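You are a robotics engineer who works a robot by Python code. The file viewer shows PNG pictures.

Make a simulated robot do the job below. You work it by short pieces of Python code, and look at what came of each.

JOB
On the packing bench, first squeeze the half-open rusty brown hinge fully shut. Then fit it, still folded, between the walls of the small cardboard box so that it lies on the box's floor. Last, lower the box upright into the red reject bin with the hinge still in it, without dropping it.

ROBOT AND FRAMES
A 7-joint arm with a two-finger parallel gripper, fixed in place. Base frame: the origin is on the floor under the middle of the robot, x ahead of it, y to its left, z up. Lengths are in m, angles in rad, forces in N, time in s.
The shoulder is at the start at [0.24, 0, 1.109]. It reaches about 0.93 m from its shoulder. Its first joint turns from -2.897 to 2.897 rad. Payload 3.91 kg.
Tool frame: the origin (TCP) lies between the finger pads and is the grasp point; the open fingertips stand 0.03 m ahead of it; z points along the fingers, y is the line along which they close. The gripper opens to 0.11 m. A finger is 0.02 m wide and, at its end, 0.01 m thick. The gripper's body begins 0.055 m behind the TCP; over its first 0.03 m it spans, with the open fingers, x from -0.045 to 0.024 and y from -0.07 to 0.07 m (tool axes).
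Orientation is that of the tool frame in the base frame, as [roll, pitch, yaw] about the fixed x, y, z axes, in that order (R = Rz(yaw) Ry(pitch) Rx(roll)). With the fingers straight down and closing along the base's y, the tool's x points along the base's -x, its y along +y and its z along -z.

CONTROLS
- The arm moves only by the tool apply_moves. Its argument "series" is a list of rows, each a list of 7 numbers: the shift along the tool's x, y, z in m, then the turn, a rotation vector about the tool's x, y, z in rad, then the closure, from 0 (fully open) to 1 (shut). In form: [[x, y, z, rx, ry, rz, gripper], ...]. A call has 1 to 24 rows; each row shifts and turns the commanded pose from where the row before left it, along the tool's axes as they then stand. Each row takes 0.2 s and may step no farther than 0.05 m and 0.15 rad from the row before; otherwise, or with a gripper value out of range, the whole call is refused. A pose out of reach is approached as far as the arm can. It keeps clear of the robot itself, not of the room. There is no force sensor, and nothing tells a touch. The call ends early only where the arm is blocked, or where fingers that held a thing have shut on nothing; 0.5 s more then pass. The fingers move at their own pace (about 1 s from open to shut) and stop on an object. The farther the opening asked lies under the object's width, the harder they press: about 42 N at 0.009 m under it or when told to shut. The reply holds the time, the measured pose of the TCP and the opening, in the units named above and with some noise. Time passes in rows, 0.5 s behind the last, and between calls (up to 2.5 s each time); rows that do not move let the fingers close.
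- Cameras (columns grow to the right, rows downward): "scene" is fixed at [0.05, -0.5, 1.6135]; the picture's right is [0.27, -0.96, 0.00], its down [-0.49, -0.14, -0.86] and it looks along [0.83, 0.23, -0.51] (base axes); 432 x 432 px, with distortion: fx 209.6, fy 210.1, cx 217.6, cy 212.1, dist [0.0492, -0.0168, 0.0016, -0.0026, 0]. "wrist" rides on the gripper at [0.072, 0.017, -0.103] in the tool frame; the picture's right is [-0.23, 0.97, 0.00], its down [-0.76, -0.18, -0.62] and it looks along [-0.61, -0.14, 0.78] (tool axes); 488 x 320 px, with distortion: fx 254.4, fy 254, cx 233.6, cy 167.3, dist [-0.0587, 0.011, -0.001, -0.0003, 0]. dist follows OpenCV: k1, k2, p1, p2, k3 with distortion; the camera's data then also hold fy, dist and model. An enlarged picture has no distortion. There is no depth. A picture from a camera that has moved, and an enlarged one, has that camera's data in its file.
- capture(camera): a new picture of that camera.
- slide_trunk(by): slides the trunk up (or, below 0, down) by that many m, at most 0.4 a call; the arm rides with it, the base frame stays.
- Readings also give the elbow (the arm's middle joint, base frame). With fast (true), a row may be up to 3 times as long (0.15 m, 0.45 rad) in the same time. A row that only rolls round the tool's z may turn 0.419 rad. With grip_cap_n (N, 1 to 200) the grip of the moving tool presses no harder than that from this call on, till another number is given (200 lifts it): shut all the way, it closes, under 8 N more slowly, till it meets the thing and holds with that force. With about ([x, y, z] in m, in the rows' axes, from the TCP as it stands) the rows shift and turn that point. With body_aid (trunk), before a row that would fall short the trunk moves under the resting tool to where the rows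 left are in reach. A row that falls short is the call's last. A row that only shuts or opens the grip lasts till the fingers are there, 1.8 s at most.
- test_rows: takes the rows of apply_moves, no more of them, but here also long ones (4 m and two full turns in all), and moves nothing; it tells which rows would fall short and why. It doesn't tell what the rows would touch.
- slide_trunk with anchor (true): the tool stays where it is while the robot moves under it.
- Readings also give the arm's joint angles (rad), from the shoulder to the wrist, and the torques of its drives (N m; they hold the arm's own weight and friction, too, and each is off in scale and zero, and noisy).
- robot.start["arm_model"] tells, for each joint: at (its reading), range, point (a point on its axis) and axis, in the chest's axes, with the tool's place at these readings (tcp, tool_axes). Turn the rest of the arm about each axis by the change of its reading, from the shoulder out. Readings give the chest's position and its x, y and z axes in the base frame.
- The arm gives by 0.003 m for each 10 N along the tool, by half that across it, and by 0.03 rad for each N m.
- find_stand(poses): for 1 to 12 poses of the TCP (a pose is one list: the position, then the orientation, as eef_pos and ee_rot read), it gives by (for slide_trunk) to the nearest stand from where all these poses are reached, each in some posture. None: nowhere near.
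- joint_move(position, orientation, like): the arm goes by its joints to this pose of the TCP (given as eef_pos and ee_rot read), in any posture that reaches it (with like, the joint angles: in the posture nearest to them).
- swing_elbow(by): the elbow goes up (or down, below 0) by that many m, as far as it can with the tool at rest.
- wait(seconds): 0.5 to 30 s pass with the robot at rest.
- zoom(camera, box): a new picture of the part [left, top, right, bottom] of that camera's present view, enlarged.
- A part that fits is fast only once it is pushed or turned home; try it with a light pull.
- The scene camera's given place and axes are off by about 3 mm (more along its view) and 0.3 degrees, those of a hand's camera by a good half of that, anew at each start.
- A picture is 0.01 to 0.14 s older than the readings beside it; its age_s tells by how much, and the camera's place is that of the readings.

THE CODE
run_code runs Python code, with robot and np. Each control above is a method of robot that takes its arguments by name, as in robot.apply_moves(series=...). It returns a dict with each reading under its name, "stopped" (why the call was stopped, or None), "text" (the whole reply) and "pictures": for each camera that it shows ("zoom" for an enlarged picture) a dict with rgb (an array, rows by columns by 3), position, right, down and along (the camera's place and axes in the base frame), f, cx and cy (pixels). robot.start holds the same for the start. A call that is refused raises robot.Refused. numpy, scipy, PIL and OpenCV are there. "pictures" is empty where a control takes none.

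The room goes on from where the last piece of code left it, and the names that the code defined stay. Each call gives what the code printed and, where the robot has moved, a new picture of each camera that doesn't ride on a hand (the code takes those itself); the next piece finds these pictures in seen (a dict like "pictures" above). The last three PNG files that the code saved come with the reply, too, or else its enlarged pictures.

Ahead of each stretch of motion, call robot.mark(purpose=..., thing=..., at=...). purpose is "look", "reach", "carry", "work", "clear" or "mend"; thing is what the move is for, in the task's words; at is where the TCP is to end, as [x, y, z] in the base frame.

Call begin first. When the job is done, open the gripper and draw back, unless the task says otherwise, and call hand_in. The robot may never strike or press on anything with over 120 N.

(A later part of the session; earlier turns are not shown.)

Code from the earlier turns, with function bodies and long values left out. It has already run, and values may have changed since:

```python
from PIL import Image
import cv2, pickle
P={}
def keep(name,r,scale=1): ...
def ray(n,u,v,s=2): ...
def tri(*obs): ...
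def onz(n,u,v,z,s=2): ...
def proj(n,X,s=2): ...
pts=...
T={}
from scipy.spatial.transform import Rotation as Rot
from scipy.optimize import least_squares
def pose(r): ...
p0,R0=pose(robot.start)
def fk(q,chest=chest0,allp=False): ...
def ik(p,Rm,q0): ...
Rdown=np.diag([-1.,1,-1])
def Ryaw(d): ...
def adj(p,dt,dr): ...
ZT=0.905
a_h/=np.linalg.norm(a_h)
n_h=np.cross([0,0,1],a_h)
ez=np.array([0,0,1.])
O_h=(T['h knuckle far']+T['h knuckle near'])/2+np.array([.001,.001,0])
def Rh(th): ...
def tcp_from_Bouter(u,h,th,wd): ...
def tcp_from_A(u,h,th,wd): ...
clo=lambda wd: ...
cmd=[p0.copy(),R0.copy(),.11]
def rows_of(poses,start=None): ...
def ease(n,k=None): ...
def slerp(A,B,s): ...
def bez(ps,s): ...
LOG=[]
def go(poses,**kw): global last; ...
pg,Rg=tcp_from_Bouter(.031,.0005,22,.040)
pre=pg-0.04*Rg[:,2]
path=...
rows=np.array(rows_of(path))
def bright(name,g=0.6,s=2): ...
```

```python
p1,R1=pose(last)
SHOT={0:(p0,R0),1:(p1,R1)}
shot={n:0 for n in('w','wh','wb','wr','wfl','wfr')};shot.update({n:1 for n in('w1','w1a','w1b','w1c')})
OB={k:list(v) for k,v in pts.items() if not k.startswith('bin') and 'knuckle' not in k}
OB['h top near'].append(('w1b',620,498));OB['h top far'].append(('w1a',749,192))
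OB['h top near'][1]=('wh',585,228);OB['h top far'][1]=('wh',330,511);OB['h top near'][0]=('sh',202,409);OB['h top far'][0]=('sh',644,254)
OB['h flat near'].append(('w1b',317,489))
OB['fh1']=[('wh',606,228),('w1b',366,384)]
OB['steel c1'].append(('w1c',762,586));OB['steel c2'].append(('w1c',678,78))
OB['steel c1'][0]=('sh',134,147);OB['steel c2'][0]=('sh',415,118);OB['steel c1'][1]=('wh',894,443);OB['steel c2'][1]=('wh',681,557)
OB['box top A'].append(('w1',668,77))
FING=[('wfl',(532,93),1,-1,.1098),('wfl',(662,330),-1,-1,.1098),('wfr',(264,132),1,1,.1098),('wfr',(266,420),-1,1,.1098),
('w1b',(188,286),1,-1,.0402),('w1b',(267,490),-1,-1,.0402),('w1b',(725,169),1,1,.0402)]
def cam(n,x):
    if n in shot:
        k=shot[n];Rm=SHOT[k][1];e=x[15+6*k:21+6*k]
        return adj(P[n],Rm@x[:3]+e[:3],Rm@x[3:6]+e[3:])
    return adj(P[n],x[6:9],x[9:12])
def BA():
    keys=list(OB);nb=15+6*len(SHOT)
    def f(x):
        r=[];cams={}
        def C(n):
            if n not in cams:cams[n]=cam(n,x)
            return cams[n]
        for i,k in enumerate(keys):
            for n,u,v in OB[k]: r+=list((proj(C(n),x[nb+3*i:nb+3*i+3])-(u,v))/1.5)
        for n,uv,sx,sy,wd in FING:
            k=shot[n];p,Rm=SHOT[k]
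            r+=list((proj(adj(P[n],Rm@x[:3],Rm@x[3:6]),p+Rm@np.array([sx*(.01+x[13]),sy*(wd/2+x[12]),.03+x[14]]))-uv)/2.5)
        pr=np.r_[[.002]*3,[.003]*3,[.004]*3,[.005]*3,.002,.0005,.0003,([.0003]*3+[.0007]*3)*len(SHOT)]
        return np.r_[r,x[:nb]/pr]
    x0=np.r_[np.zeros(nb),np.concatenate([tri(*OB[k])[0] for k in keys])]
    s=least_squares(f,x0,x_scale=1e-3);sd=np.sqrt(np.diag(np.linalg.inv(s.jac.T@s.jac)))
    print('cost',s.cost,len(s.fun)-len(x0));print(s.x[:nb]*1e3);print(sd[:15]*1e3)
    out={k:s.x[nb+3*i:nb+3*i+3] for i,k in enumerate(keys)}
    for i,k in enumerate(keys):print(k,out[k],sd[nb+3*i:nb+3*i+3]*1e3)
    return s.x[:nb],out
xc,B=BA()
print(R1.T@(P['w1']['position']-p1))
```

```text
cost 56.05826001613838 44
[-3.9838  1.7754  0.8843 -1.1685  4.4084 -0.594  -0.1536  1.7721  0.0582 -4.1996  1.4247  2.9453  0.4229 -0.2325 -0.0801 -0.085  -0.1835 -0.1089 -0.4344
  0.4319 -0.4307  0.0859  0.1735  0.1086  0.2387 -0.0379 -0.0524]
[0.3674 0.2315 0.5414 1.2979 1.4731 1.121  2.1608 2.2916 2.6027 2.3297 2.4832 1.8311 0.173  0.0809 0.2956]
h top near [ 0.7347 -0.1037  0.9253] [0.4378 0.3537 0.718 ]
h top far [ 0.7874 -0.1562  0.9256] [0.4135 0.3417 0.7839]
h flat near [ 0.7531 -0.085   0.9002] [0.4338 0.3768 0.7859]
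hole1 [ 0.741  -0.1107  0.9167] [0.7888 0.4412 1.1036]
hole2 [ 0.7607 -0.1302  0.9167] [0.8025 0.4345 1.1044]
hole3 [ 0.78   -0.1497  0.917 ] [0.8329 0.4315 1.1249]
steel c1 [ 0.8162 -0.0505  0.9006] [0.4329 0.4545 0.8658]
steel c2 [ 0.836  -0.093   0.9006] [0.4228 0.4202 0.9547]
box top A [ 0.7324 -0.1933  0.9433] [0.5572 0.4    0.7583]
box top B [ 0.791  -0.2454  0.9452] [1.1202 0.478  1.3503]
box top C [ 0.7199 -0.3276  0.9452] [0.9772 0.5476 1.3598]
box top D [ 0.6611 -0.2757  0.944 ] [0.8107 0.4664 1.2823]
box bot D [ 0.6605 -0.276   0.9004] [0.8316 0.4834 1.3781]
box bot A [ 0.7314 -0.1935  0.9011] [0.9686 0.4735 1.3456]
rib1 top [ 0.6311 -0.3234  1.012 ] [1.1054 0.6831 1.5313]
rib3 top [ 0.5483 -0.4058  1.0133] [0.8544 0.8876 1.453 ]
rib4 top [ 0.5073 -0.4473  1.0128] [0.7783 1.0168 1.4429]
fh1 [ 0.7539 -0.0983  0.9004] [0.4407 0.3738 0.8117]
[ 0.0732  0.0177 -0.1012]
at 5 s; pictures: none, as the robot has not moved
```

```python
def Rc(p): return np.c_[p['right'],p['down'],p['along']]
M0=R0.T@Rc(P['w']);M1=R1.T@Rc(P['w1'])
print(M0.T);print(M1.T);print(Rot.from_matrix(M1@M0.T).as_rotvec())
# finger-only hand-eye fit, in the tool frame
Mn=Rot.from_matrix([M0,M1]).mean().as_matrix();tn=np.array([.072,.017,-.103])
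def toolcam(n,x):
    q=dict(P[n]);M=Rot.from_rotvec(x[3:6]).as_matrix()@Mn
    q['position']=tn+x[:3];q['right'],q['down'],q['along']=M.T;return q
def f(x):
    r=[]
    for n,uv,sx,sy,wd in FING: r+=list((proj(toolcam(n,x),np.array([sx*(.01+x[7]),sy*(wd/2+x[6]),.03]))-uv)/2)
    return np.r_[r,x/np.r_[[.003]*3,[.004]*3,.002,.0005]]
s=least_squares(f,np.zeros(8),x_scale=1e-3);print(s.x*1e3,np.sqrt(np.diag(np.linalg.inv(s.jac.T@s.jac)))*1e3,s.fun)
print(fk(np.array(last['joint angles']))[0],p1)
keep('w1d',robot.zoom(camera='wrist',box=[275,0,440,110]),2)
keep('s1a',robot.zoom(camera='scene',box=[170,222,200,252]),2)
```

```text
[[-0.2266  0.974  -0.0004]
 [-0.7609 -0.1773 -0.6243]
 [-0.6081 -0.1412  0.7812]]
[[-0.2283  0.9736  0.0011]
 [-0.7629 -0.1782 -0.6214]
 [-0.6049 -0.1428  0.7833]]
[0.0007 0.0038 0.0018]
[-1.7584  2.0565  1.9407 -0.7132 -0.571   0.4846  0.6617 -0.2452] [0.5529 0.5037 0.5071 2.8322 3.794  1.6661 0.1493 0.0678] [ 0.2549  0.0702 -0.2617 -0.7438  0.0859  0.0101 -0.1804 -0.2464  0.1919 -0.2623 -0.0956  1.505   0.0248 -0.1246 -0.5861  0.6855  0.6469 -0.1783 -0.1428
  0.1211  0.3308 -0.4903]
[ 0.7811 -0.1095  0.9818] [ 0.7815 -0.1103  0.9817]
w1d {'position': array([ 0.8485, -0.1467,  1.0822]), 'right': array([-0.7983, -0.481 ,  0.3624]), 'down': array([-0.2621,  0.8192,  0.51  ]), 'along': array([-0.5422,  0.3122, -0.78  ]), 'f': 684.8, 'cx': -105.9, 'cy': 476.0, 'age_s': 0.031} (321, 488, 3)
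s1a {'position': array([ 0.05  , -0.5   ,  1.6135]), 'right': array([ 0.2679, -0.9634,  0.    ]), 'down': array([-0.4926, -0.137 , -0.8594]), 'along': array([ 0.828 ,  0.2303, -0.5113]), 'f': 3034.1, 'cx': 686.1, 'cy': -142.6, 'age_s': 0.051} (432, 432, 3)
at 5 s; pictures: w1d.png, s1a.png
```

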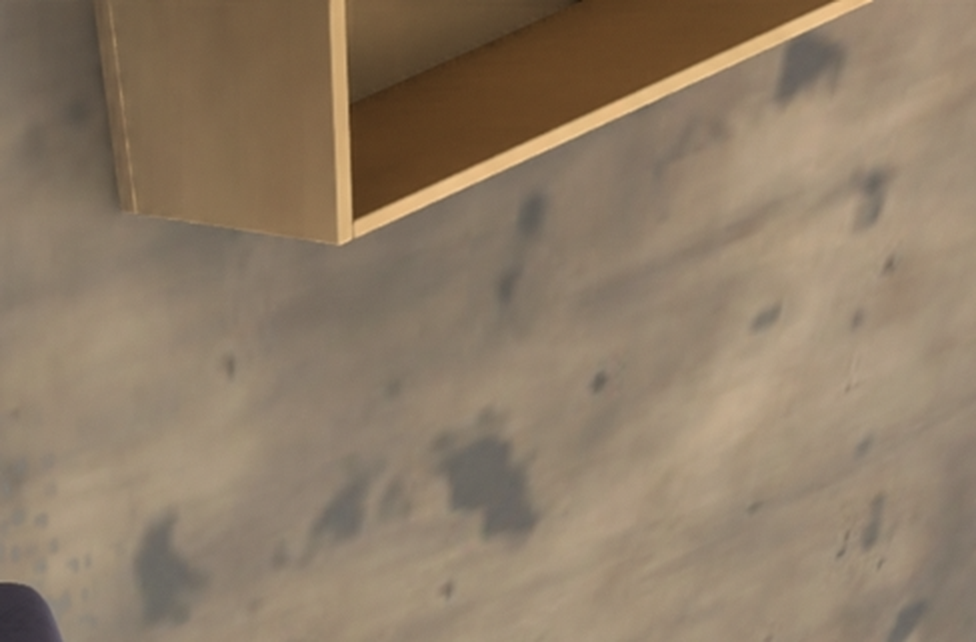

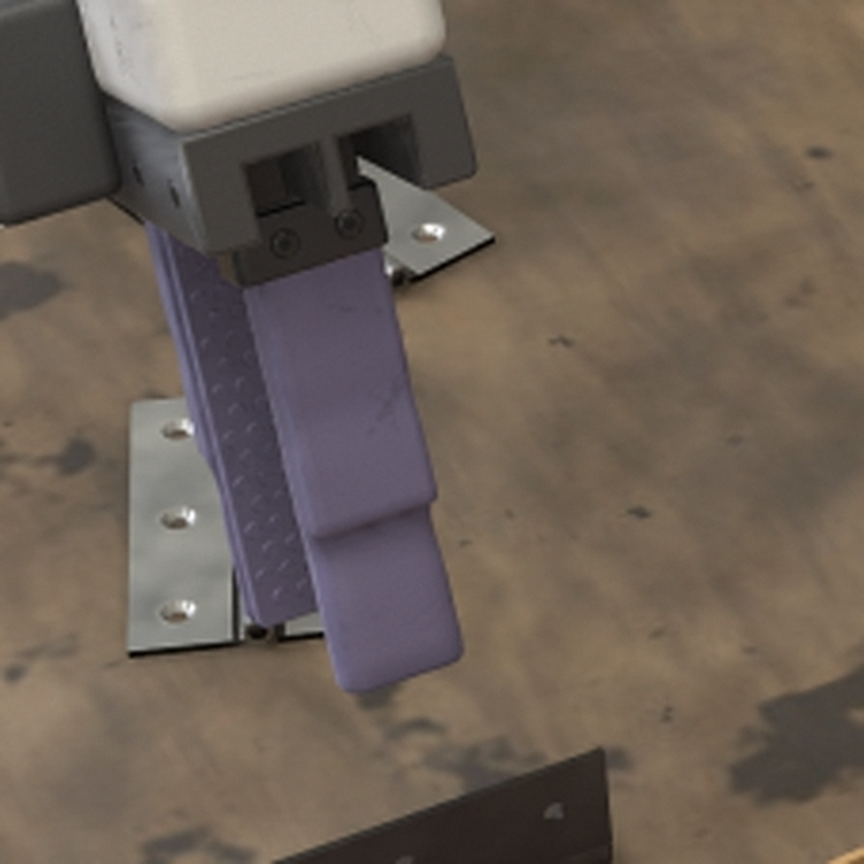

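```python
shot['w1d']=1
def rect(n,c,z,x0,y0,N,res):
    gx,gy=np.meshgrid(x0+np.arange(N)*res,y0+np.arange(N)*res)
    uv=proj(c,np.c_[gx.ravel(),gy.ravel(),np.full(gx.size,z)],1).astype(np.float32).reshape(N,N,2)
    im=P[n]['rgb'].astype(np.float32)
    out=cv2.remap(im,uv[...,0],uv[...,1],cv2.INTER_LINEAR,borderValue=(np.nan,)*3)
    return out
x0,y0,N,res=.60,-.30,750,.0004
zt=0.899
names=['z2','sh','sb','wh','wb','w1','w1d','w1b']
RE={n:rect(n,cam(n,xc),zt,x0,y0,N,res) for n in names}
mos=np.vstack([np.hstack([RE[n] for n in names[:4]]),np.hstack([RE[n] for n in names[4:]])])
Image.fromarray(np.nan_to_num(mos).astype(np.uint8)).resize((1800,900)).save('mos.png')
```

```text
at 5 s; pictures: mos.png
```

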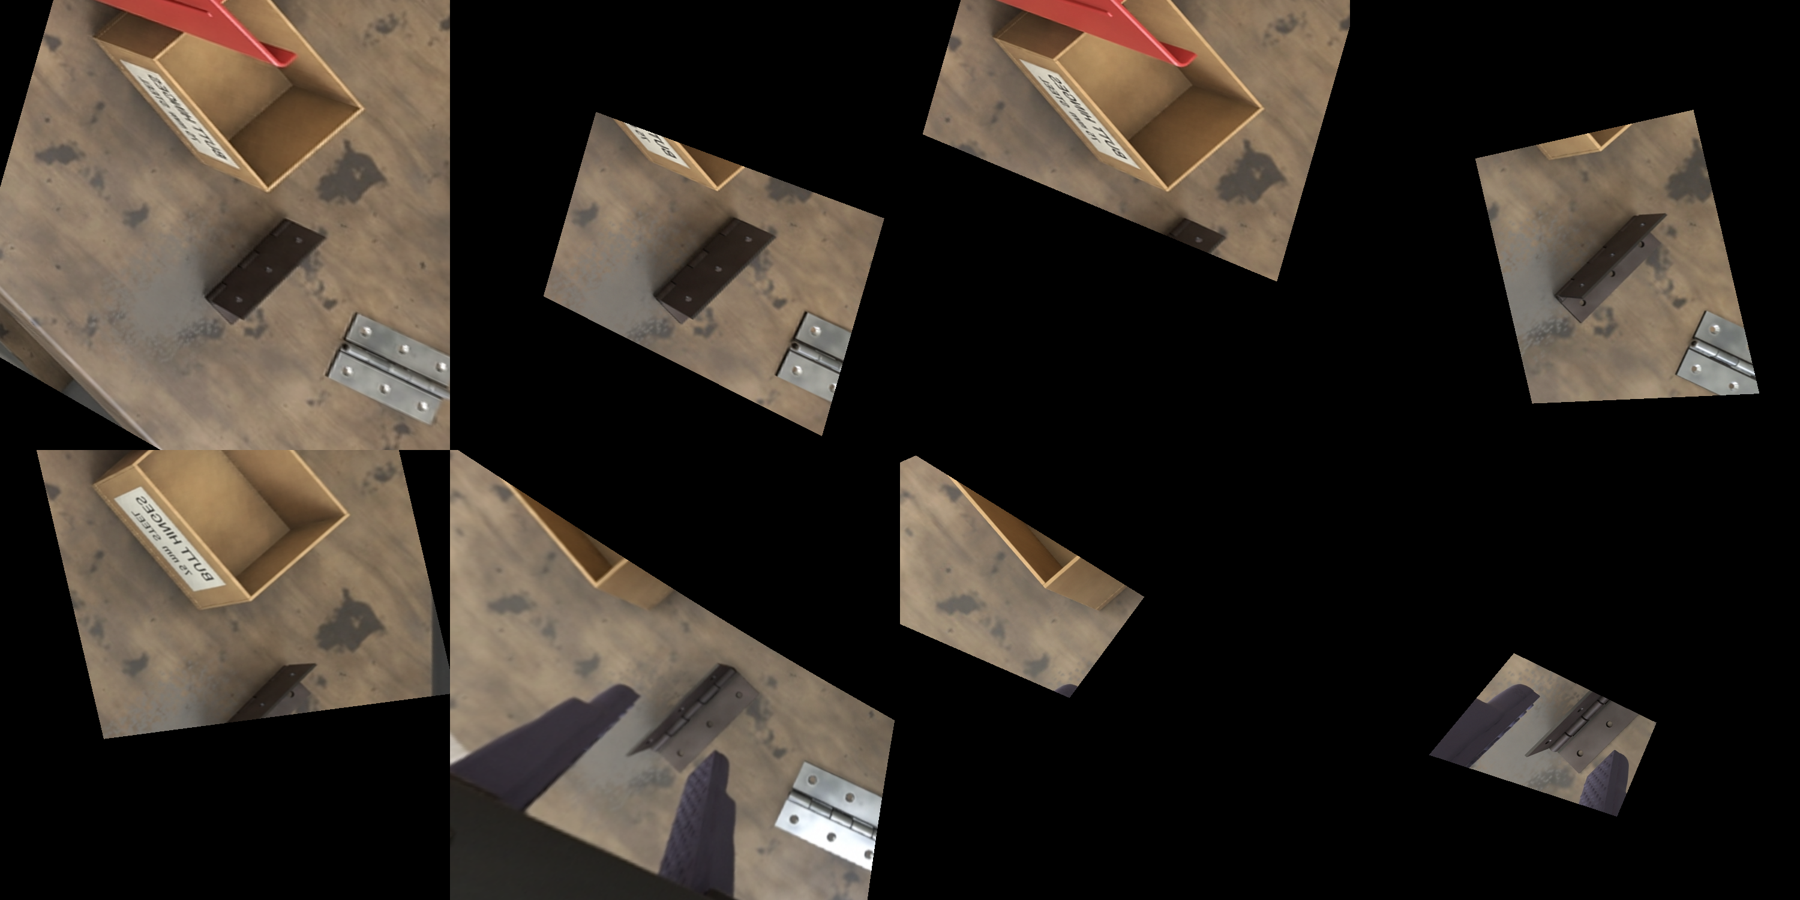

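```python
def band(im):
    g=np.log(np.maximum(im[...,0],1));return cv2.GaussianBlur(g,(0,0),1.5)-cv2.GaussianBlur(g,(25,25),6)
def tablemask(im):
    r,g,b=[im[...,i] for i in range(3)]
    return np.isfinite(r)&(r>60)&(r<185)&(r-b<55)&(r-b>-6)&(g>55)
def matches(na,nb,ca,cb,RA,RB,zt,h=22,sr=8,step=24,thr=.8):
    A,Bq=band(RA),band(RB);mA,mB=tablemask(RA),tablemask(RB);out=[]
    for j in range(h+sr,N-h-sr,step):
        for i in range(h+sr,N-h-sr,step):
            a=A[j-h:j+h+1,i-h:i+h+1];b=Bq[j-h-sr:j+h+sr+1,i-h-sr:i+h+sr+1]
            if not(np.isfinite(a).all() and np.isfinite(b).all()):continue
            if not(mA[j-h-sr:j+h+sr+1,i-h-sr:i+h+sr+1].all() and mB[j-h-sr:j+h+sr+1,i-h-sr:i+h+sr+1].all()):continue
            c=cv2.matchTemplate(b,a,cv2.TM_CCOEFF_NORMED);v,u=np.unravel_index(c.argmax(),c.shape)
            if c.max()<thr or not(0<u<2*sr and 0<v<2*sr):continue
            H=np.array([[c[v,u+1]-2*c[v,u]+c[v,u-1],(c[v+1,u+1]+c[v-1,u-1]-c[v+1,u-1]-c[v-1,u+1])/4],[0,c[v+1,u]-2*c[v,u]+c[v-1,u]]]);H[1,0]=H[0,1]
            if np.linalg.eigvalsh(-H).min()<.02:continue
            d=-np.linalg.solve(H,[(c[v,u+1]-c[v,u-1])/2,(c[v+1,u]-c[v-1,u])/2])+[u-sr,v-sr]
            Xa=np.array([x0+i*res,y0+j*res,zt]);Xb=Xa+np.r_[d*res,0]
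            out.append(((na,*proj(ca,Xa)),(nb,*proj(cb,Xb))))
    return out
TM=[]
for na,nb in(('z2','wh'),('z2','wb'),('z2','w1'),('z2','w1d'),('sh','wh'),('sh','w1'),('wh','w1'),('wb','w1d'),('sb','wb')):
    m=matches(na,nb,cam(na,xc),cam(nb,xc),RE[na],RE[nb],zt);print(na,nb,len(m));TM+=m
OB['box top A'][-1]=('w1d',340,245);OB['box bot A'].append(('w1d',122,209))
CMD={0:(np.array([.4505,-.151,1.297]),Rdown),1:(cmd[0].copy(),cmd[1].copy())}
FULL={0:'w',1:'w1'}
SF=[('sg',(694,785),0,1,-1,.1098),('sg',(372,724),0,1,1,.1098),('sg',(411,691),0,-1,1,.1098),('s1a',(256,627),1,-1,-1,.0402)]
def tool(k,x):
    e=x[15+6*k:21+6*k];return SHOT[k][0]+e[:3],Rot.from_rotvec(e[3:]).as_matrix()@SHOT[k][1]
def mount(q,p,Rm,x):
    q=dict(q);M=Rm@Rot.from_rotvec(x[3:6]).as_matrix()@Mn
    q['position']=p+Rm@(tn+x[:3]);q['right'],q['down'],q['along']=M.T;return q
def cam2(n,x):
    if n in shot: return mount(P[n],*tool(shot[n],x),x)
    return adj(P[n],x[6:9],x[9:12])
def nray(n,u,v):
    o,d=ray(n,u,v);return Rc(P[n]).T@d
def BA2():
    keys=list(OB);ns=len(SHOT);nb=21+6*ns
    grp={}
    for a,b in TM: grp.setdefault((a[0],b[0]),[]).append((nray(*a),nray(*b)))
    grp={k:np.array(v) for k,v in grp.items()}
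    def f(x,parts=False):
        cams={}
        def C(n):
            if n not in cams:cams[n]=cam2(n,x)
            return cams[n]
        r1=[];r2=[];r3=[];r4=[]
        for i,k in enumerate(keys):
            for n,u,v in OB[k]: r1+=list((proj(C(n),x[nb+3*i:nb+3*i+3])-(u,v))/2)
        for n,uv,sx,sy,wd in FING: r2+=list((proj(toolcam(n,x),np.array([sx*(.01+x[13]),sy*(wd/2+x[12]),.03]))-uv)/2)
        for n,uv,k,sx,sy,wd in SF:
            p,Rm=tool(k,x);r2+=list((proj(C(n),p+Rm@np.array([sx*(.01+x[13]),sy*(wd/2+x[12]),.03]))-uv)/2)
        for (a,b),v in grp.items():
            XX=[]
            for n,d in((a,v[:,0]),(b,v[:,1])):
                d=d@Rc(C(n)).T;o=C(n)['position'];XX.append(o+d*((.9+x[14]-o[2])/d[:,2])[:,None])
            r3+=list(((XX[0]-XX[1])[:,:2]/.0002).ravel())
        for k in SHOT:
            p,Rm=tool(k,x);e=x[15+6*k:21+6*k];c=P[FULL[k]];g=x[nb-6:nb]
            r4+=list(e[:3]/.0005)+list(e[3:]/.002)
            r4+=list((p+Rm@(tn+g[:3])-c['position'])/.0005)+list(Rot.from_matrix(Rm@Rot.from_rotvec(g[3:]).as_matrix()@Mn@Rc(c).T).as_rotvec()/.0015)
        pr=np.r_[x[:15]/np.r_[[.002]*3,[.003]*3,[.004]*3,[.005]*3,.002,.0005,.1],x[nb-6:nb]/np.r_[[.001]*3,[.003]*3]]
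        if parts:return r1,r2,r3,r4
        return np.r_[r1,r2,r3,r4,pr]
    xi=np.r_[np.zeros(nb),np.concatenate([tri(*OB[k])[0] for k in keys])]
    s=least_squares(f,xi,x_scale=1e-3);s=least_squares(f,s.x,x_scale=1e-3,loss='soft_l1',f_scale=1.5);sd=np.sqrt(np.diag(np.linalg.inv(s.jac.T@s.jac)))
    print('rms',[round(float(np.sqrt(np.mean(np.square(r)))),2) for r in f(s.x,True)]);print(s.x[:nb]*1e3);print(sd[:15]*1e3);print('table',.9+s.x[14])
    out={k:s.x[nb+3*i:nb+3*i+3] for i,k in enumerate(keys)}
    for i,k in enumerate(keys):print(k,out[k])
    return s.x[:nb],out
x2,B=BA2()
```

```text
z2 wh 53
z2 wb 85
z2 w1 119
z2 w1d 33
sh wh 43
sh w1 26
wh w1 35
wb w1d 15
sb wb 31
rms [0.59, 0.81, 1.06, 0.87]
[-1.4983  2.2161  1.2533 -0.2047  0.3506  0.4665 -1.2069  0.7026  3.3182 -2.8974  3.2691  0.9854  0.8931 -0.1781 -0.4369 -0.37   -0.0914 -0.802   0.1079
 -0.4437  0.8077 -0.1452 -0.6122  0.5451 -0.0031 -0.4915  0.5219  0.9028 -0.026   0.8909 -0.1217  0.0037  0.4977]
[0.2457 0.2213 0.3456 1.166  1.2914 1.1074 1.085  1.0486 1.1198 0.5344 0.4054 1.387  0.1266 0.0674 0.6282]
table 0.8995630882763448
h top near [ 0.7347 -0.1037  0.9262]
h top far [ 0.7877 -0.1567  0.9262]
h flat near [ 0.7533 -0.0849  0.9011]
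hole1 [ 0.7426 -0.1104  0.9159]
hole2 [ 0.7624 -0.1299  0.9158]
hole3 [ 0.7819 -0.1495  0.9159]
steel c1 [ 0.8169 -0.0503  0.9013]
steel c2 [ 0.8368 -0.0929  0.901 ]
box top A [ 0.7322 -0.1936  0.9442]
box top B [ 0.7931 -0.2457  0.944 ]
box top C [ 0.7214 -0.3282  0.9441]
box top D [ 0.6623 -0.2759  0.9431]
box bot D [ 0.6616 -0.2763  0.8993]
box bot A [ 0.7327 -0.1935  0.9002]
rib1 top [ 0.632  -0.3239  1.0113]
rib3 top [ 0.5487 -0.4065  1.0124]
rib4 top [ 0.5076 -0.4481  1.0119]
fh1 [ 0.7541 -0.0982  0.9014]
at 5 s; pictures: none, as the robot has not moved
```

```python
ZT=0.8995
a_h=np.array([1,-1,0])/2**.5;n_h=np.array([1,1,0])/2**.5
O_h=(B['h top near']+B['h top far'])/2;O_h[2]=ZT
def uz(X): d=np.array(X)-O_h;return np.array([d@a_h,d@n_h,d[2]])*1e3
c=cam2('w1a',x2)
print('flat far',uz(onz(c,136,288,ZT+.0016)),'top in/out',uz(onz(c,717,203,.9262)),uz(onz(c,749,192,.9262)),'axis',uz(onz(c,552,160,ZT+.0025)))
pg,Rg=tcp_from_Bouter(.0305,.0005,22,.032)
ps,Rs,ws=cmd
path=[(bez([ps,pg-.02*Rg[:,2],pg],s),slerp(Rs,Rg,s),ws if s<.3 else (.036 if s<.6 else .032)) for s in ease(9,3)]
for q,Q,wd in path: print(uz(q+Q@[0,wd/2,.03]),uz(q+Q@[0,-wd/2-.01,.03]),'pad gap to top edge',round(((q+Q@[0,wd/2,.03])-(O_h+.0266*ez))@Q[:,1]*1e3,1))
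robot.mark(purpose='reach',thing='half-open rusty brown hinge',at=[float(v) for v in pg])
go(path,grip_cap_n=25)
keep('w2',robot.capture(camera='wrist'),2)
keep('w2a',robot.zoom(camera='wrist',box=[140,30,330,190]),2);bright('w2a')
keep('s2',robot.zoom(camera='scene',box=[168,236,200,268]),2)
```

```text
flat far [37.4662 26.5738  1.6   ] top in/out [37.4685  1.6904 26.7   ] [37.4672 -0.0003 26.7   ] axis [37.0391  3.0079  2.5   ]
[ 0.301  -1.4075 59.7013] [ 0.2273 44.9516 40.971 ] pad gap to top edge 13.7
[ 0.2547 -2.0545 55.5415] [ 0.1874 44.3047 36.8112] pad gap to top edge 12.7
[ 0.1924 -3.1276 49.484 ] [ 0.1347 43.2316 30.7537] pad gap to top edge 11.5
[ 0.121  -2.8954 40.9984] [ 0.0797 39.7551 23.7665] pad gap to top edge 8.1
[ 0.0672 -4.7364 33.6508] [ 0.0378 37.9141 16.4189] pad gap to top edge 7.0
[ 0.0281 -4.9418 25.9427] [ 0.0119 33.9999 10.2092] pad gap to top edge 4.3
[ 0.0097 -6.6302 20.9787] [ 0.0016 32.3115  5.2453] pad gap to top edge 4.0
[ 0.0023 -7.8242 17.7909] [-0.0004 31.1175  2.0575] pad gap to top edge 4.0
[-0.     -8.4417 16.2335] [ 0.  30.5  0.5] pad gap to top edge 3.9
clock: 7.2
eef_pos: [0.7735, -0.1175, 0.9379]
ee_rot: [2.76, -0.003, -0.782]
gripper_width: 0.0319
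joint angles: [-0.588, 1.796, 1.787, 1.426, 0.927, 1.401, 0.058]
joint torques: [0.66, 21.83, -9.07, -2.28, -0.43, -0.15, -0.04]
elbow: [0.5525, 0.1681, 1.1847]
joints allow a turn about the tool's z of: [2.967, -3.316]
trunk travel left (down, up): [-0.624, 0.058]
chest position: [0.1399, -0.0007, 1.1096]
chest axes: [[1.0, 0.0, 0.0], [0.0, 1.0, 0.0], [0.0, 0.0, 1.0]]
stopped None err mm [-0.1253  0.1962  0.3447] rot err [-0.0004 -0.0038  0.0034]
w2 {'position': array([ 0.8419, -0.1517,  1.0405]), 'right': array([-0.7991, -0.4808,  0.3612]), 'down': array([-0.2624,  0.8192,  0.5099]), 'along': array([-0.541 ,  0.3126, -0.7807]), 'f': 254.4, 'cx': 233.6, 'cy': 167.3, 'fy': 254.0, 'dist': array([-0.0587,  0.011 , -0.001 , -0.0003,  0.    ]), 'model': 'radial', 'age_s': 0.046} (320, 488, 3)
w2a {'position': array([ 0.8419, -0.1517,  1.0405]), 'right': array([-0.7991, -0.4808,  0.3612]), 'down': array([-0.2624,  0.8192,  0.5099]), 'along': array([-0.541 ,  0.3126, -0.7807]), 'f': 498.8, 'cx': 240.9, 'cy': 275.8, 'age_s': 0.046} (321, 488, 3)
s2 {'position': array([ 0.05  , -0.5   ,  1.6135]), 'right': array([ 0.2679, -0.9634,  0.    ]), 'down': array([-0.4926, -0.137 , -0.8594]), 'along': array([ 0.828 ,  0.2303, -0.5113]), 'f': 2846.4, 'cx': 669.3, 'cy': -321.4, 'age_s': 0.033} (432, 432, 3)
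at 7 s; pictures: scene, w2.png, w2a.png, s2.png
```

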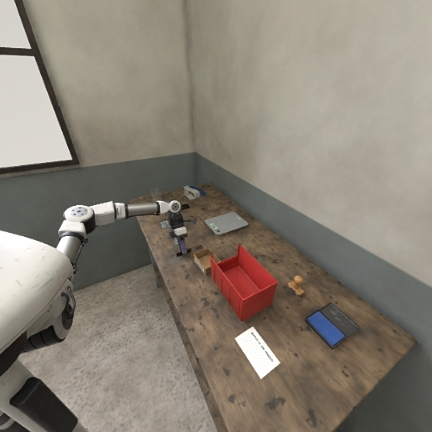

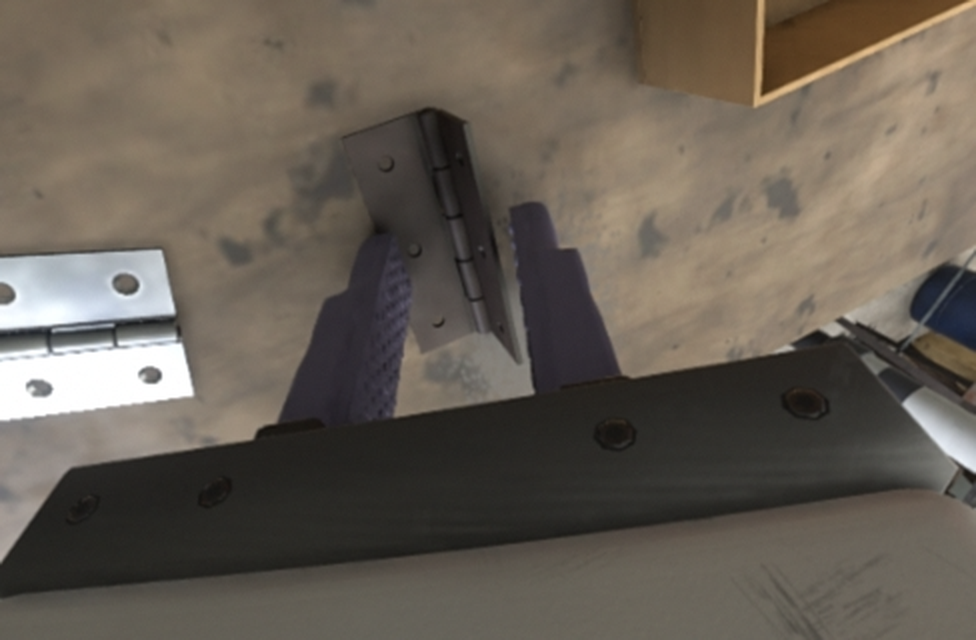

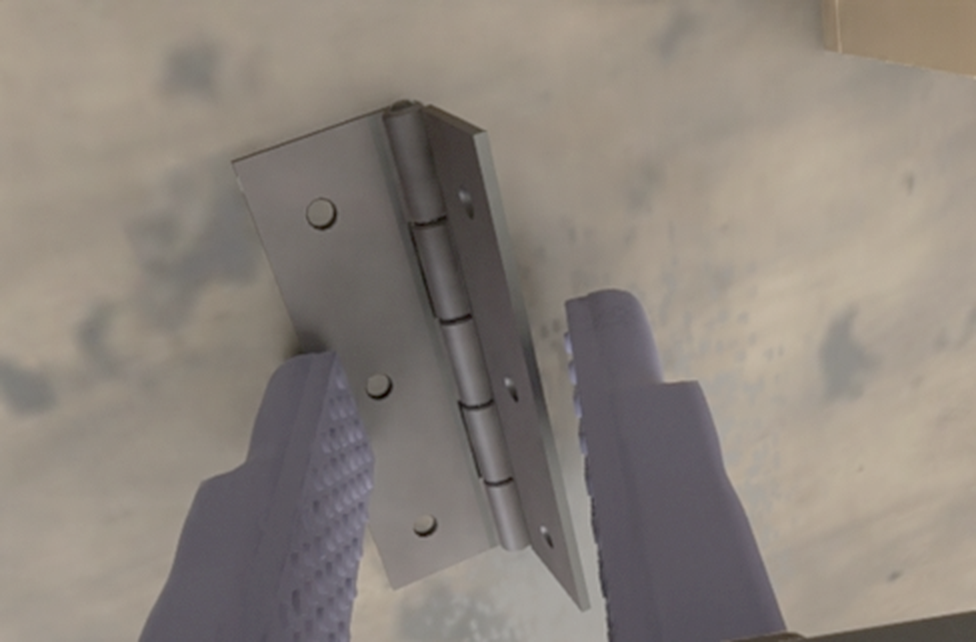

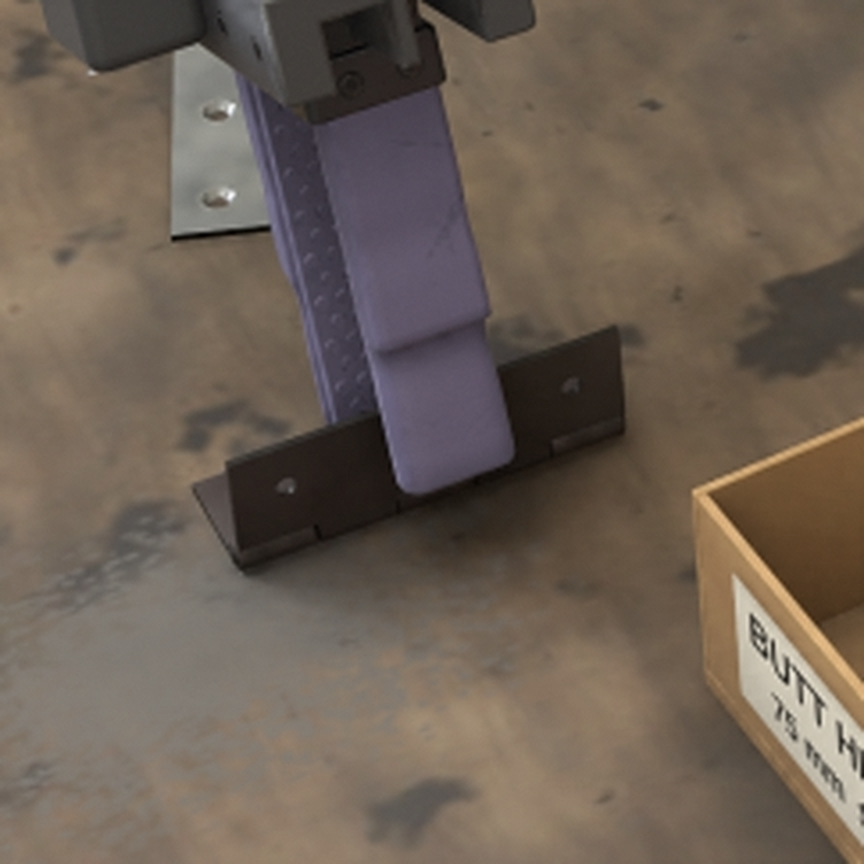

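```python
ZTm=.9+x2[14]
REF={n:(cam2(n,x2),rect(n,cam2(n,x2),ZTm,x0,y0,N,res)) for n in('z2','wh','sh')}
def locate(full,zooms=(),known=(),r=None):
    r=r or last;pr,Rr=pose(r);c=P[full];g=x2[-6:]
    Rt=Rc(c)@(Rot.from_rotvec(g[3:]).as_matrix()@Mn).T;Rt=Rot.from_matrix(Rt).as_matrix();pt=c['position']-Rt@(tn+g[:3])
    ob=list(known)
    for n in(full,)+tuple(zooms):
        cc=mount(P[n],pt,Rt,x2);RB=rect(n,cc,ZTm,x0,y0,N,res)
        for m,(cm,RA) in REF.items():
            for a,b in matches(m,n,cm,cc,RA,RB,ZTm): ob.append((n,b[1:],onz(cm,a[1],a[2],ZTm)))
    def f(e):
        p=pt+e[:3];Rm=Rot.from_rotvec(e[3:]).as_matrix()@Rt;cs={n:mount(P[n],p,Rm,x2) for n in set(o[0] for o in ob)};out=[]
        for n,uv,X in ob: out+=list((onz(cs[n],*uv,X[2])-X)[:2]/.0002)
        return np.r_[out,e[:3]/.0007,e[3:]/.002]
    s=least_squares(f,np.zeros(6),x_scale=1e-3,loss='soft_l1')
    p=pt+s.x[:3];Rm=Rot.from_rotvec(s.x[3:]).as_matrix()@Rt
    print(len(ob),'obs rms',np.sqrt(np.mean(s.fun**2)).round(2),'vis-cmd',(p-cmd[0])*1e3,Rot.from_matrix(Rm@cmd[1].T).as_rotvec(),'cam-cmd',(pt-cmd[0])*1e3)
    return p,Rm
def tips(p,Rm,wd): print('A',uz(p+Rm@[0,wd/2,.03]),'B in',uz(p+Rm@[0,-wd/2,.03]),'B out',uz(p+Rm@[0,-wd/2-.01,.03]))
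pv,Rv=locate('w2',('w2a',),[('w2a',(486,130),B['h top far']),('w2a',(591,607),B['h top near']),('w2a',(393,590),B['h flat near'])])
tips(pv,Rv,.0319)
def state(A,th):
    # leaf angle that just touches finger A (pad plane or tip edge), mm
    t=np.radians(th);c=np.array([np.cos(t),-np.sin(t)]);up=np.array([np.sin(t),np.cos(t)])
    for al in np.arange(90,-10,-.25):
        a=np.radians(al);r=np.linspace(0,24,97)
        X=np.array([2.6,2.6])+r[:,None]*[np.cos(a),np.sin(a)]+2.6*np.array([-np.sin(a),np.cos(a)])
        if not(((X-A)@c<0)&((X-A)@up>0)).any(): return al,round(float((A-2.6)@[np.cos(a),np.sin(a)]),1)
for u,h,th,wd in((30.5,.5,22,32),(29.7,.3,23,28.5),(29.3,.3,26,25),(28.9,.3,29,21.5),(28.6,.3,32,18),(28.4,.3,34,14.5),(29.5,.3,35,14.5)):
    q,Q=tcp_from_Bouter(u/1e3,h/1e3,th,wd/1e3);A=uz(q+Q@[0,wd/2e3,.03])[1:];print(th,wd,A,state(A,th))
```

```text
197 obs rms 1.14 vis-cmd [-0.0523  0.4604  0.9371] [-0.0004 -0.0028  0.0047] cam-cmd [1.0595 1.362  1.6502]
A [-0.1913 -8.0696 17.1082] B in [-0.3027 21.5275  5.208 ] B out [-0.3377 30.8055  1.4775]
22 32 [-8.4417 16.2335] (np.float64(90.0), 13.6)
23 28.5 [-5.7394 15.3431] (np.float64(90.0), 12.7)
26 25 [-2.1578 15.643 ] (np.float64(82.25), 12.3)
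29 21.5 [ 1.3495 15.5715] (np.float64(72.5), 12.0)
32 18 [ 4.8547 15.1377] (np.float64(63.0), 12.2)
34 14.5 [ 8.0886 14.0002] (np.float64(52.25), 12.4)
35 14.5 [ 9.4308 14.3526] (np.float64(48.75), 13.3)
at 7 s; pictures: none, as the robot has not moved
```

```python
dz=-.8;du=-.3
KEY=np.array([(30.5-du,.5-dz,22,32),(29.7,.3,23,28.5),(29.3,.3,26,25),(28.9,.3,29,21.5),(28.6,.3,32,18),(28.4,.3,34,14.5)])
def sq(i0,i1):
    out=[]
    for i in range(i0,i1):
        for s in(.35,1):
            u,h,th,wd=KEY[i]+(KEY[i+1]-KEY[i])*s
            out.append((*tcp_from_Bouter((u+du)/1e3,(h+dz)/1e3,th,wd/1e3),KEY[i+1][3]/1e3))
    return out
robot.mark(purpose='work',thing='half-open rusty brown hinge',at=[float(v) for v in tcp_from_A(.015,.005,8,.0145)[0]])
go(sq(0,3))
keep('w3',robot.capture(camera='wrist'),2)
keep('w3a',robot.zoom(camera='wrist',box=[140,30,330,190]),2);bright('w3a')
keep('s3',robot.zoom(camera='scene',box=[168,236,200,268]),2)
pv,Rv=locate('w3',('w3a',));tips(pv,Rv,last['gripper_width'])
```

```text
clock: 8.7
eef_pos: [0.7783, -0.1134, 0.937]
ee_rot: [2.637, -0.003, -0.789]
gripper_width: 0.0217
joint angles: [-0.579, 1.735, 1.765, 1.328, 0.857, 1.475, 0.134]
joint torques: [-0.01, 21.0, -7.67, -1.99, -0.19, 0.23, 0.0]
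elbow: [0.5597, 0.1664, 1.1623]
joints allow a turn about the tool's z of: [2.967, -3.491]
trunk travel left (down, up): [-0.624, 0.058]
chest position: [0.1398, -0.0007, 1.1097]
chest axes: [[1.0, -0.0001, 0.0001], [0.0001, 1.0, 0.0], [-0.0001, 0.0, 1.0]]
stopped None err mm [-0.5328 -0.9113  1.7016] rot err [-0.001  -0.0032 -0.0036]
w3 {'position': array([ 0.8537, -0.1393,  1.0355]), 'right': array([-0.7667, -0.4374,  0.4697]), 'down': array([-0.2118,  0.8632,  0.4582]), 'along': array([-0.606 ,  0.2518, -0.7546]), 'f': 254.4, 'cx': 233.6, 'cy': 167.3, 'fy': 254.0, 'dist': array([-0.0587,  0.011 , -0.001 , -0.0003,  0.    ]), 'model': 'radial', 'age_s': 0.049} (320, 488, 3)
w3a {'position': array([ 0.8537, -0.1393,  1.0355]), 'right': array([-0.7667, -0.4374,  0.4697]), 'down': array([-0.2118,  0.8632,  0.4582]), 'along': array([-0.606 ,  0.2518, -0.7546]), 'f': 498.8, 'cx': 240.9, 'cy': 275.8, 'age_s': 0.049} (321, 488, 3)
s3 {'position': array([ 0.05  , -0.5   ,  1.6135]), 'right': array([ 0.2679, -0.9634,  0.    ]), 'down': array([-0.4926, -0.137 , -0.8594]), 'along': array([ 0.828 ,  0.2303, -0.5113]), 'f': 2846.4, 'cx': 669.3, 'cy': -321.4, 'age_s': 0.037} (432, 432, 3)
230 obs rms 1.35 vis-cmd [-0.2038 -0.6719  1.6753] [-0.0018 -0.0015 -0.0016] cam-cmd [-0.8152  0.6445  2.49  ]
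A [ 0.3402  0.3382 16.5005] B in [ 0.3958 19.3152  5.9761] B out [ 0.4214 28.0603  1.1261]
at 9 s; pictures: scene, w3.png, w3a.png, s3.png
```

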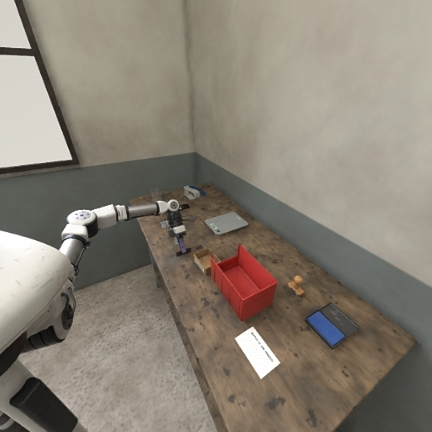

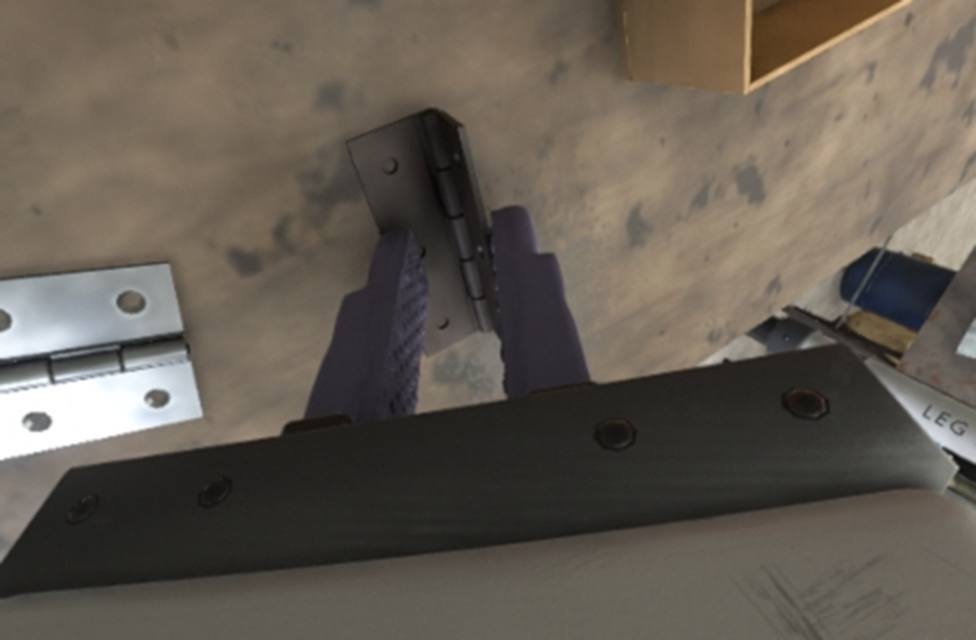

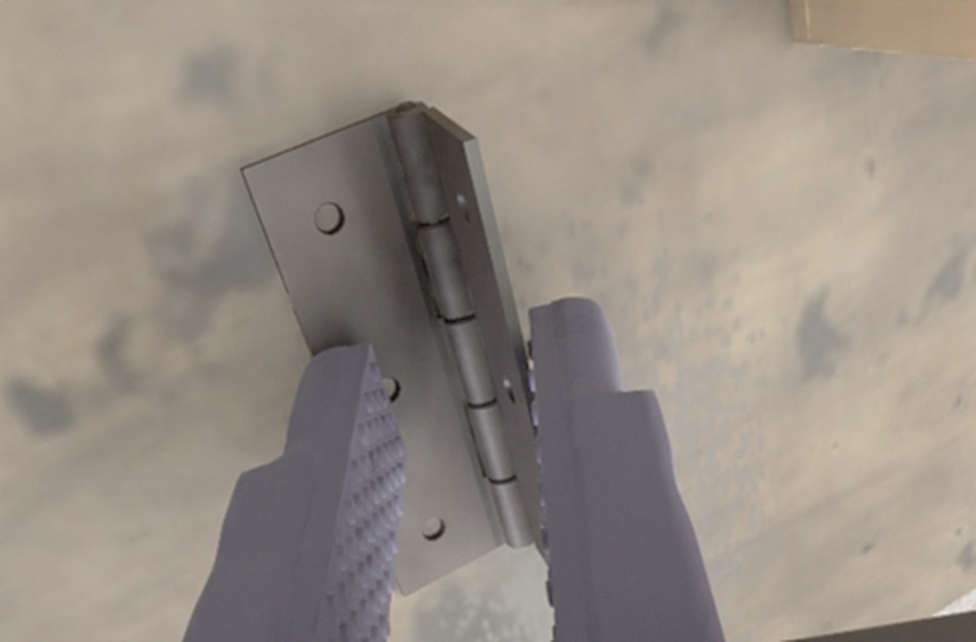

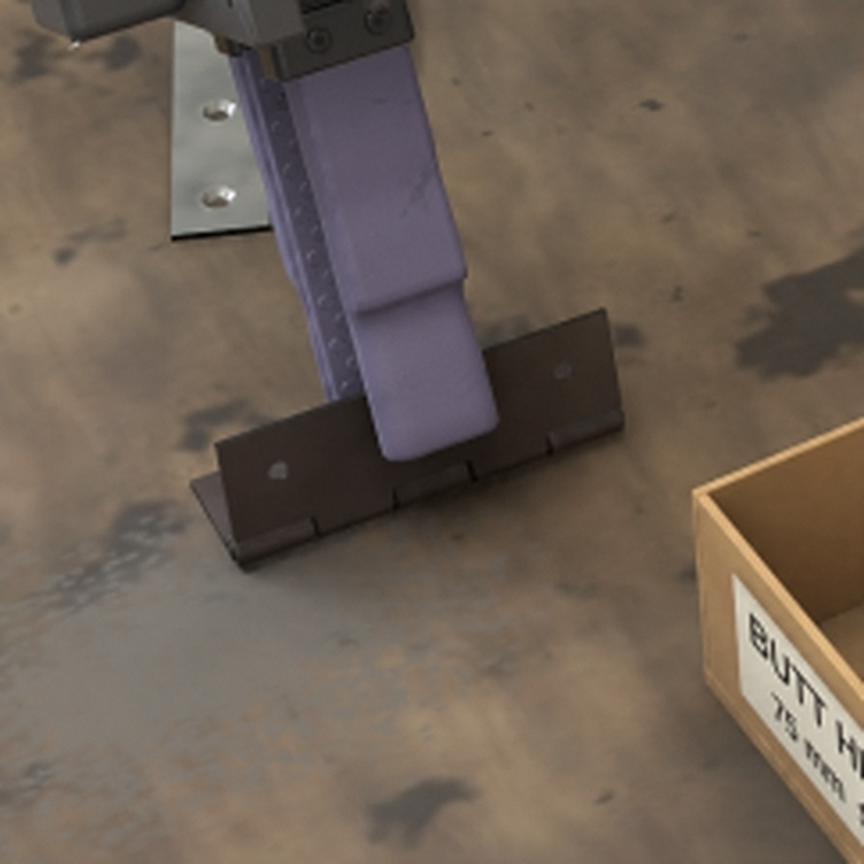

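```python
KR=.0026;LL=.024;TH=.0016
def hpt(name,e):
    da,du_,yaw,al=e[:4];z0=e[4] if len(e)>4 else ZTm
    end={'n':-.0375,'f':.0375}[name[-1]];k=name[:-1]
    if k=='flat':u,z=KR+LL,TH
    elif k=='top':u,z=KR+LL*np.cos(al)-KR*np.sin(al),KR+LL*np.sin(al)+KR*np.cos(al)
    elif k=='tin':u,z=KR+LL*np.cos(al)-(KR-TH)*np.sin(al),KR+LL*np.sin(al)+(KR-TH)*np.cos(al)
    elif k=='ax':u,z=KR,KR
    X=O_h+da*a_h+du_*n_h+Rot.from_euler('z',yaw).apply(end*a_h+u*n_h);X[2]=z0+z;return X
def hfit(ob,al0):
    s=least_squares(lambda e:np.concatenate([proj(c,hpt(k,e))-uv for c,k,uv in ob]),[0,0,0,np.radians(al0)],x_scale=[1e-3,1e-3,.01,.01])
    print('da,du mm',s.x[:2]*1e3,'yaw,alpha deg',np.degrees(s.x[2:]),'res',s.fun.round(1));return s.x
cs=cam2('s3',x2);cw=mount(P['w3a'],pv,Rv,x2)
e=hfit([(cs,'topn',(217,442)),(cs,'topf',(604,310)),(cs,'flatn',(191,484)),(cw,'flatf',(241,169)),(cw,'topf',(476,138)),(cw,'flatn',(402,596))],75)
assert abs(e[1])<.002 and np.degrees(e[3])<83
KEY[3,0]+=du-.5;KEY[3,1]+=dz+.4;du=.5;dz=-.4
go(sq(3,5))
keep('w4',robot.capture(camera='wrist'),2)
keep('w4a',robot.zoom(camera='wrist',box=[140,30,330,190]),2);bright('w4a')
keep('s4',robot.zoom(camera='scene',box=[168,236,200,268]),2)
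pv,Rv=locate('w4',('w4a',));tips(pv,Rv,last['gripper_width'])
```

```text
da,du mm [0.2539 1.1026] yaw,alpha deg [ 0.1249 78.075 ] res [-1.1  2.8 -0.  -0.7 -2.1 -5.2  0.8 -0.4 -1.1 -1.3  2.4 -0.1]
clock: 9.8
eef_pos: [0.7834, -0.1082, 0.9354]
ee_rot: [2.551, 0.0, -0.789]
gripper_width: 0.014
joint angles: [-0.569, 1.693, 1.752, 1.251, 0.812, 1.531, 0.182]
joint torques: [0.29, 22.0, -7.96, -2.21, -0.23, -0.13, 0.02]
elbow: [0.5608, 0.1632, 1.1464]
joints allow a turn about the tool's z of: [2.967, -3.491]
trunk travel left (down, up): [-0.624, 0.058]
chest position: [0.1397, -0.0007, 1.1097]
chest axes: [[1.0, 0.0, 0.0002], [0.0, 1.0, 0.0], [-0.0002, 0.0, 1.0]]
stopped None err mm [ 0.0566 -0.2219  1.4828] rot err [ 0.002  -0.002  -0.0036]
w4 {'position': array([ 0.8664, -0.129 ,  1.0298]), 'right': array([-0.7341, -0.4079,  0.5429]), 'down': array([-0.187 ,  0.8901,  0.4156]), 'along': array([-0.6527,  0.2036, -0.7297]), 'f': 254.4, 'cx': 233.6, 'cy': 167.3, 'fy': 254.0, 'dist': array([-0.0587,  0.011 , -0.001 , -0.0003,  0.    ]), 'model': 'radial', 'age_s': 0.052} (320, 488, 3)
w4a {'position': array([ 0.8664, -0.129 ,  1.0298]), 'right': array([-0.7341, -0.4079,  0.5429]), 'down': array([-0.187 ,  0.8901,  0.4156]), 'along': array([-0.6527,  0.2036, -0.7297]), 'f': 498.8, 'cx': 240.9, 'cy': 275.8, 'age_s': 0.052} (321, 488, 3)
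s4 {'position': array([ 0.05  , -0.5   ,  1.6135]), 'right': array([ 0.2679, -0.9634,  0.    ]), 'down': array([-0.4926, -0.137 , -0.8594]), 'along': array([ 0.828 ,  0.2303, -0.5113]), 'f': 2846.4, 'cx': 669.3, 'cy': -321.4, 'age_s': 0.039} (432, 432, 3)
255 obs rms 1.43 vis-cmd [-0.2386 -0.5277  0.9099] [-0.0019 -0.0015 -0.0018] cam-cmd [1.3364 0.1999 1.5395]
A [ 0.2151  8.2479 14.3768] B in [ 0.2545 19.8521  6.5448] B out [ 0.2826 28.1409  0.9505]
at 10 s; pictures: scene, w4.png, w4a.png, s4.png
```

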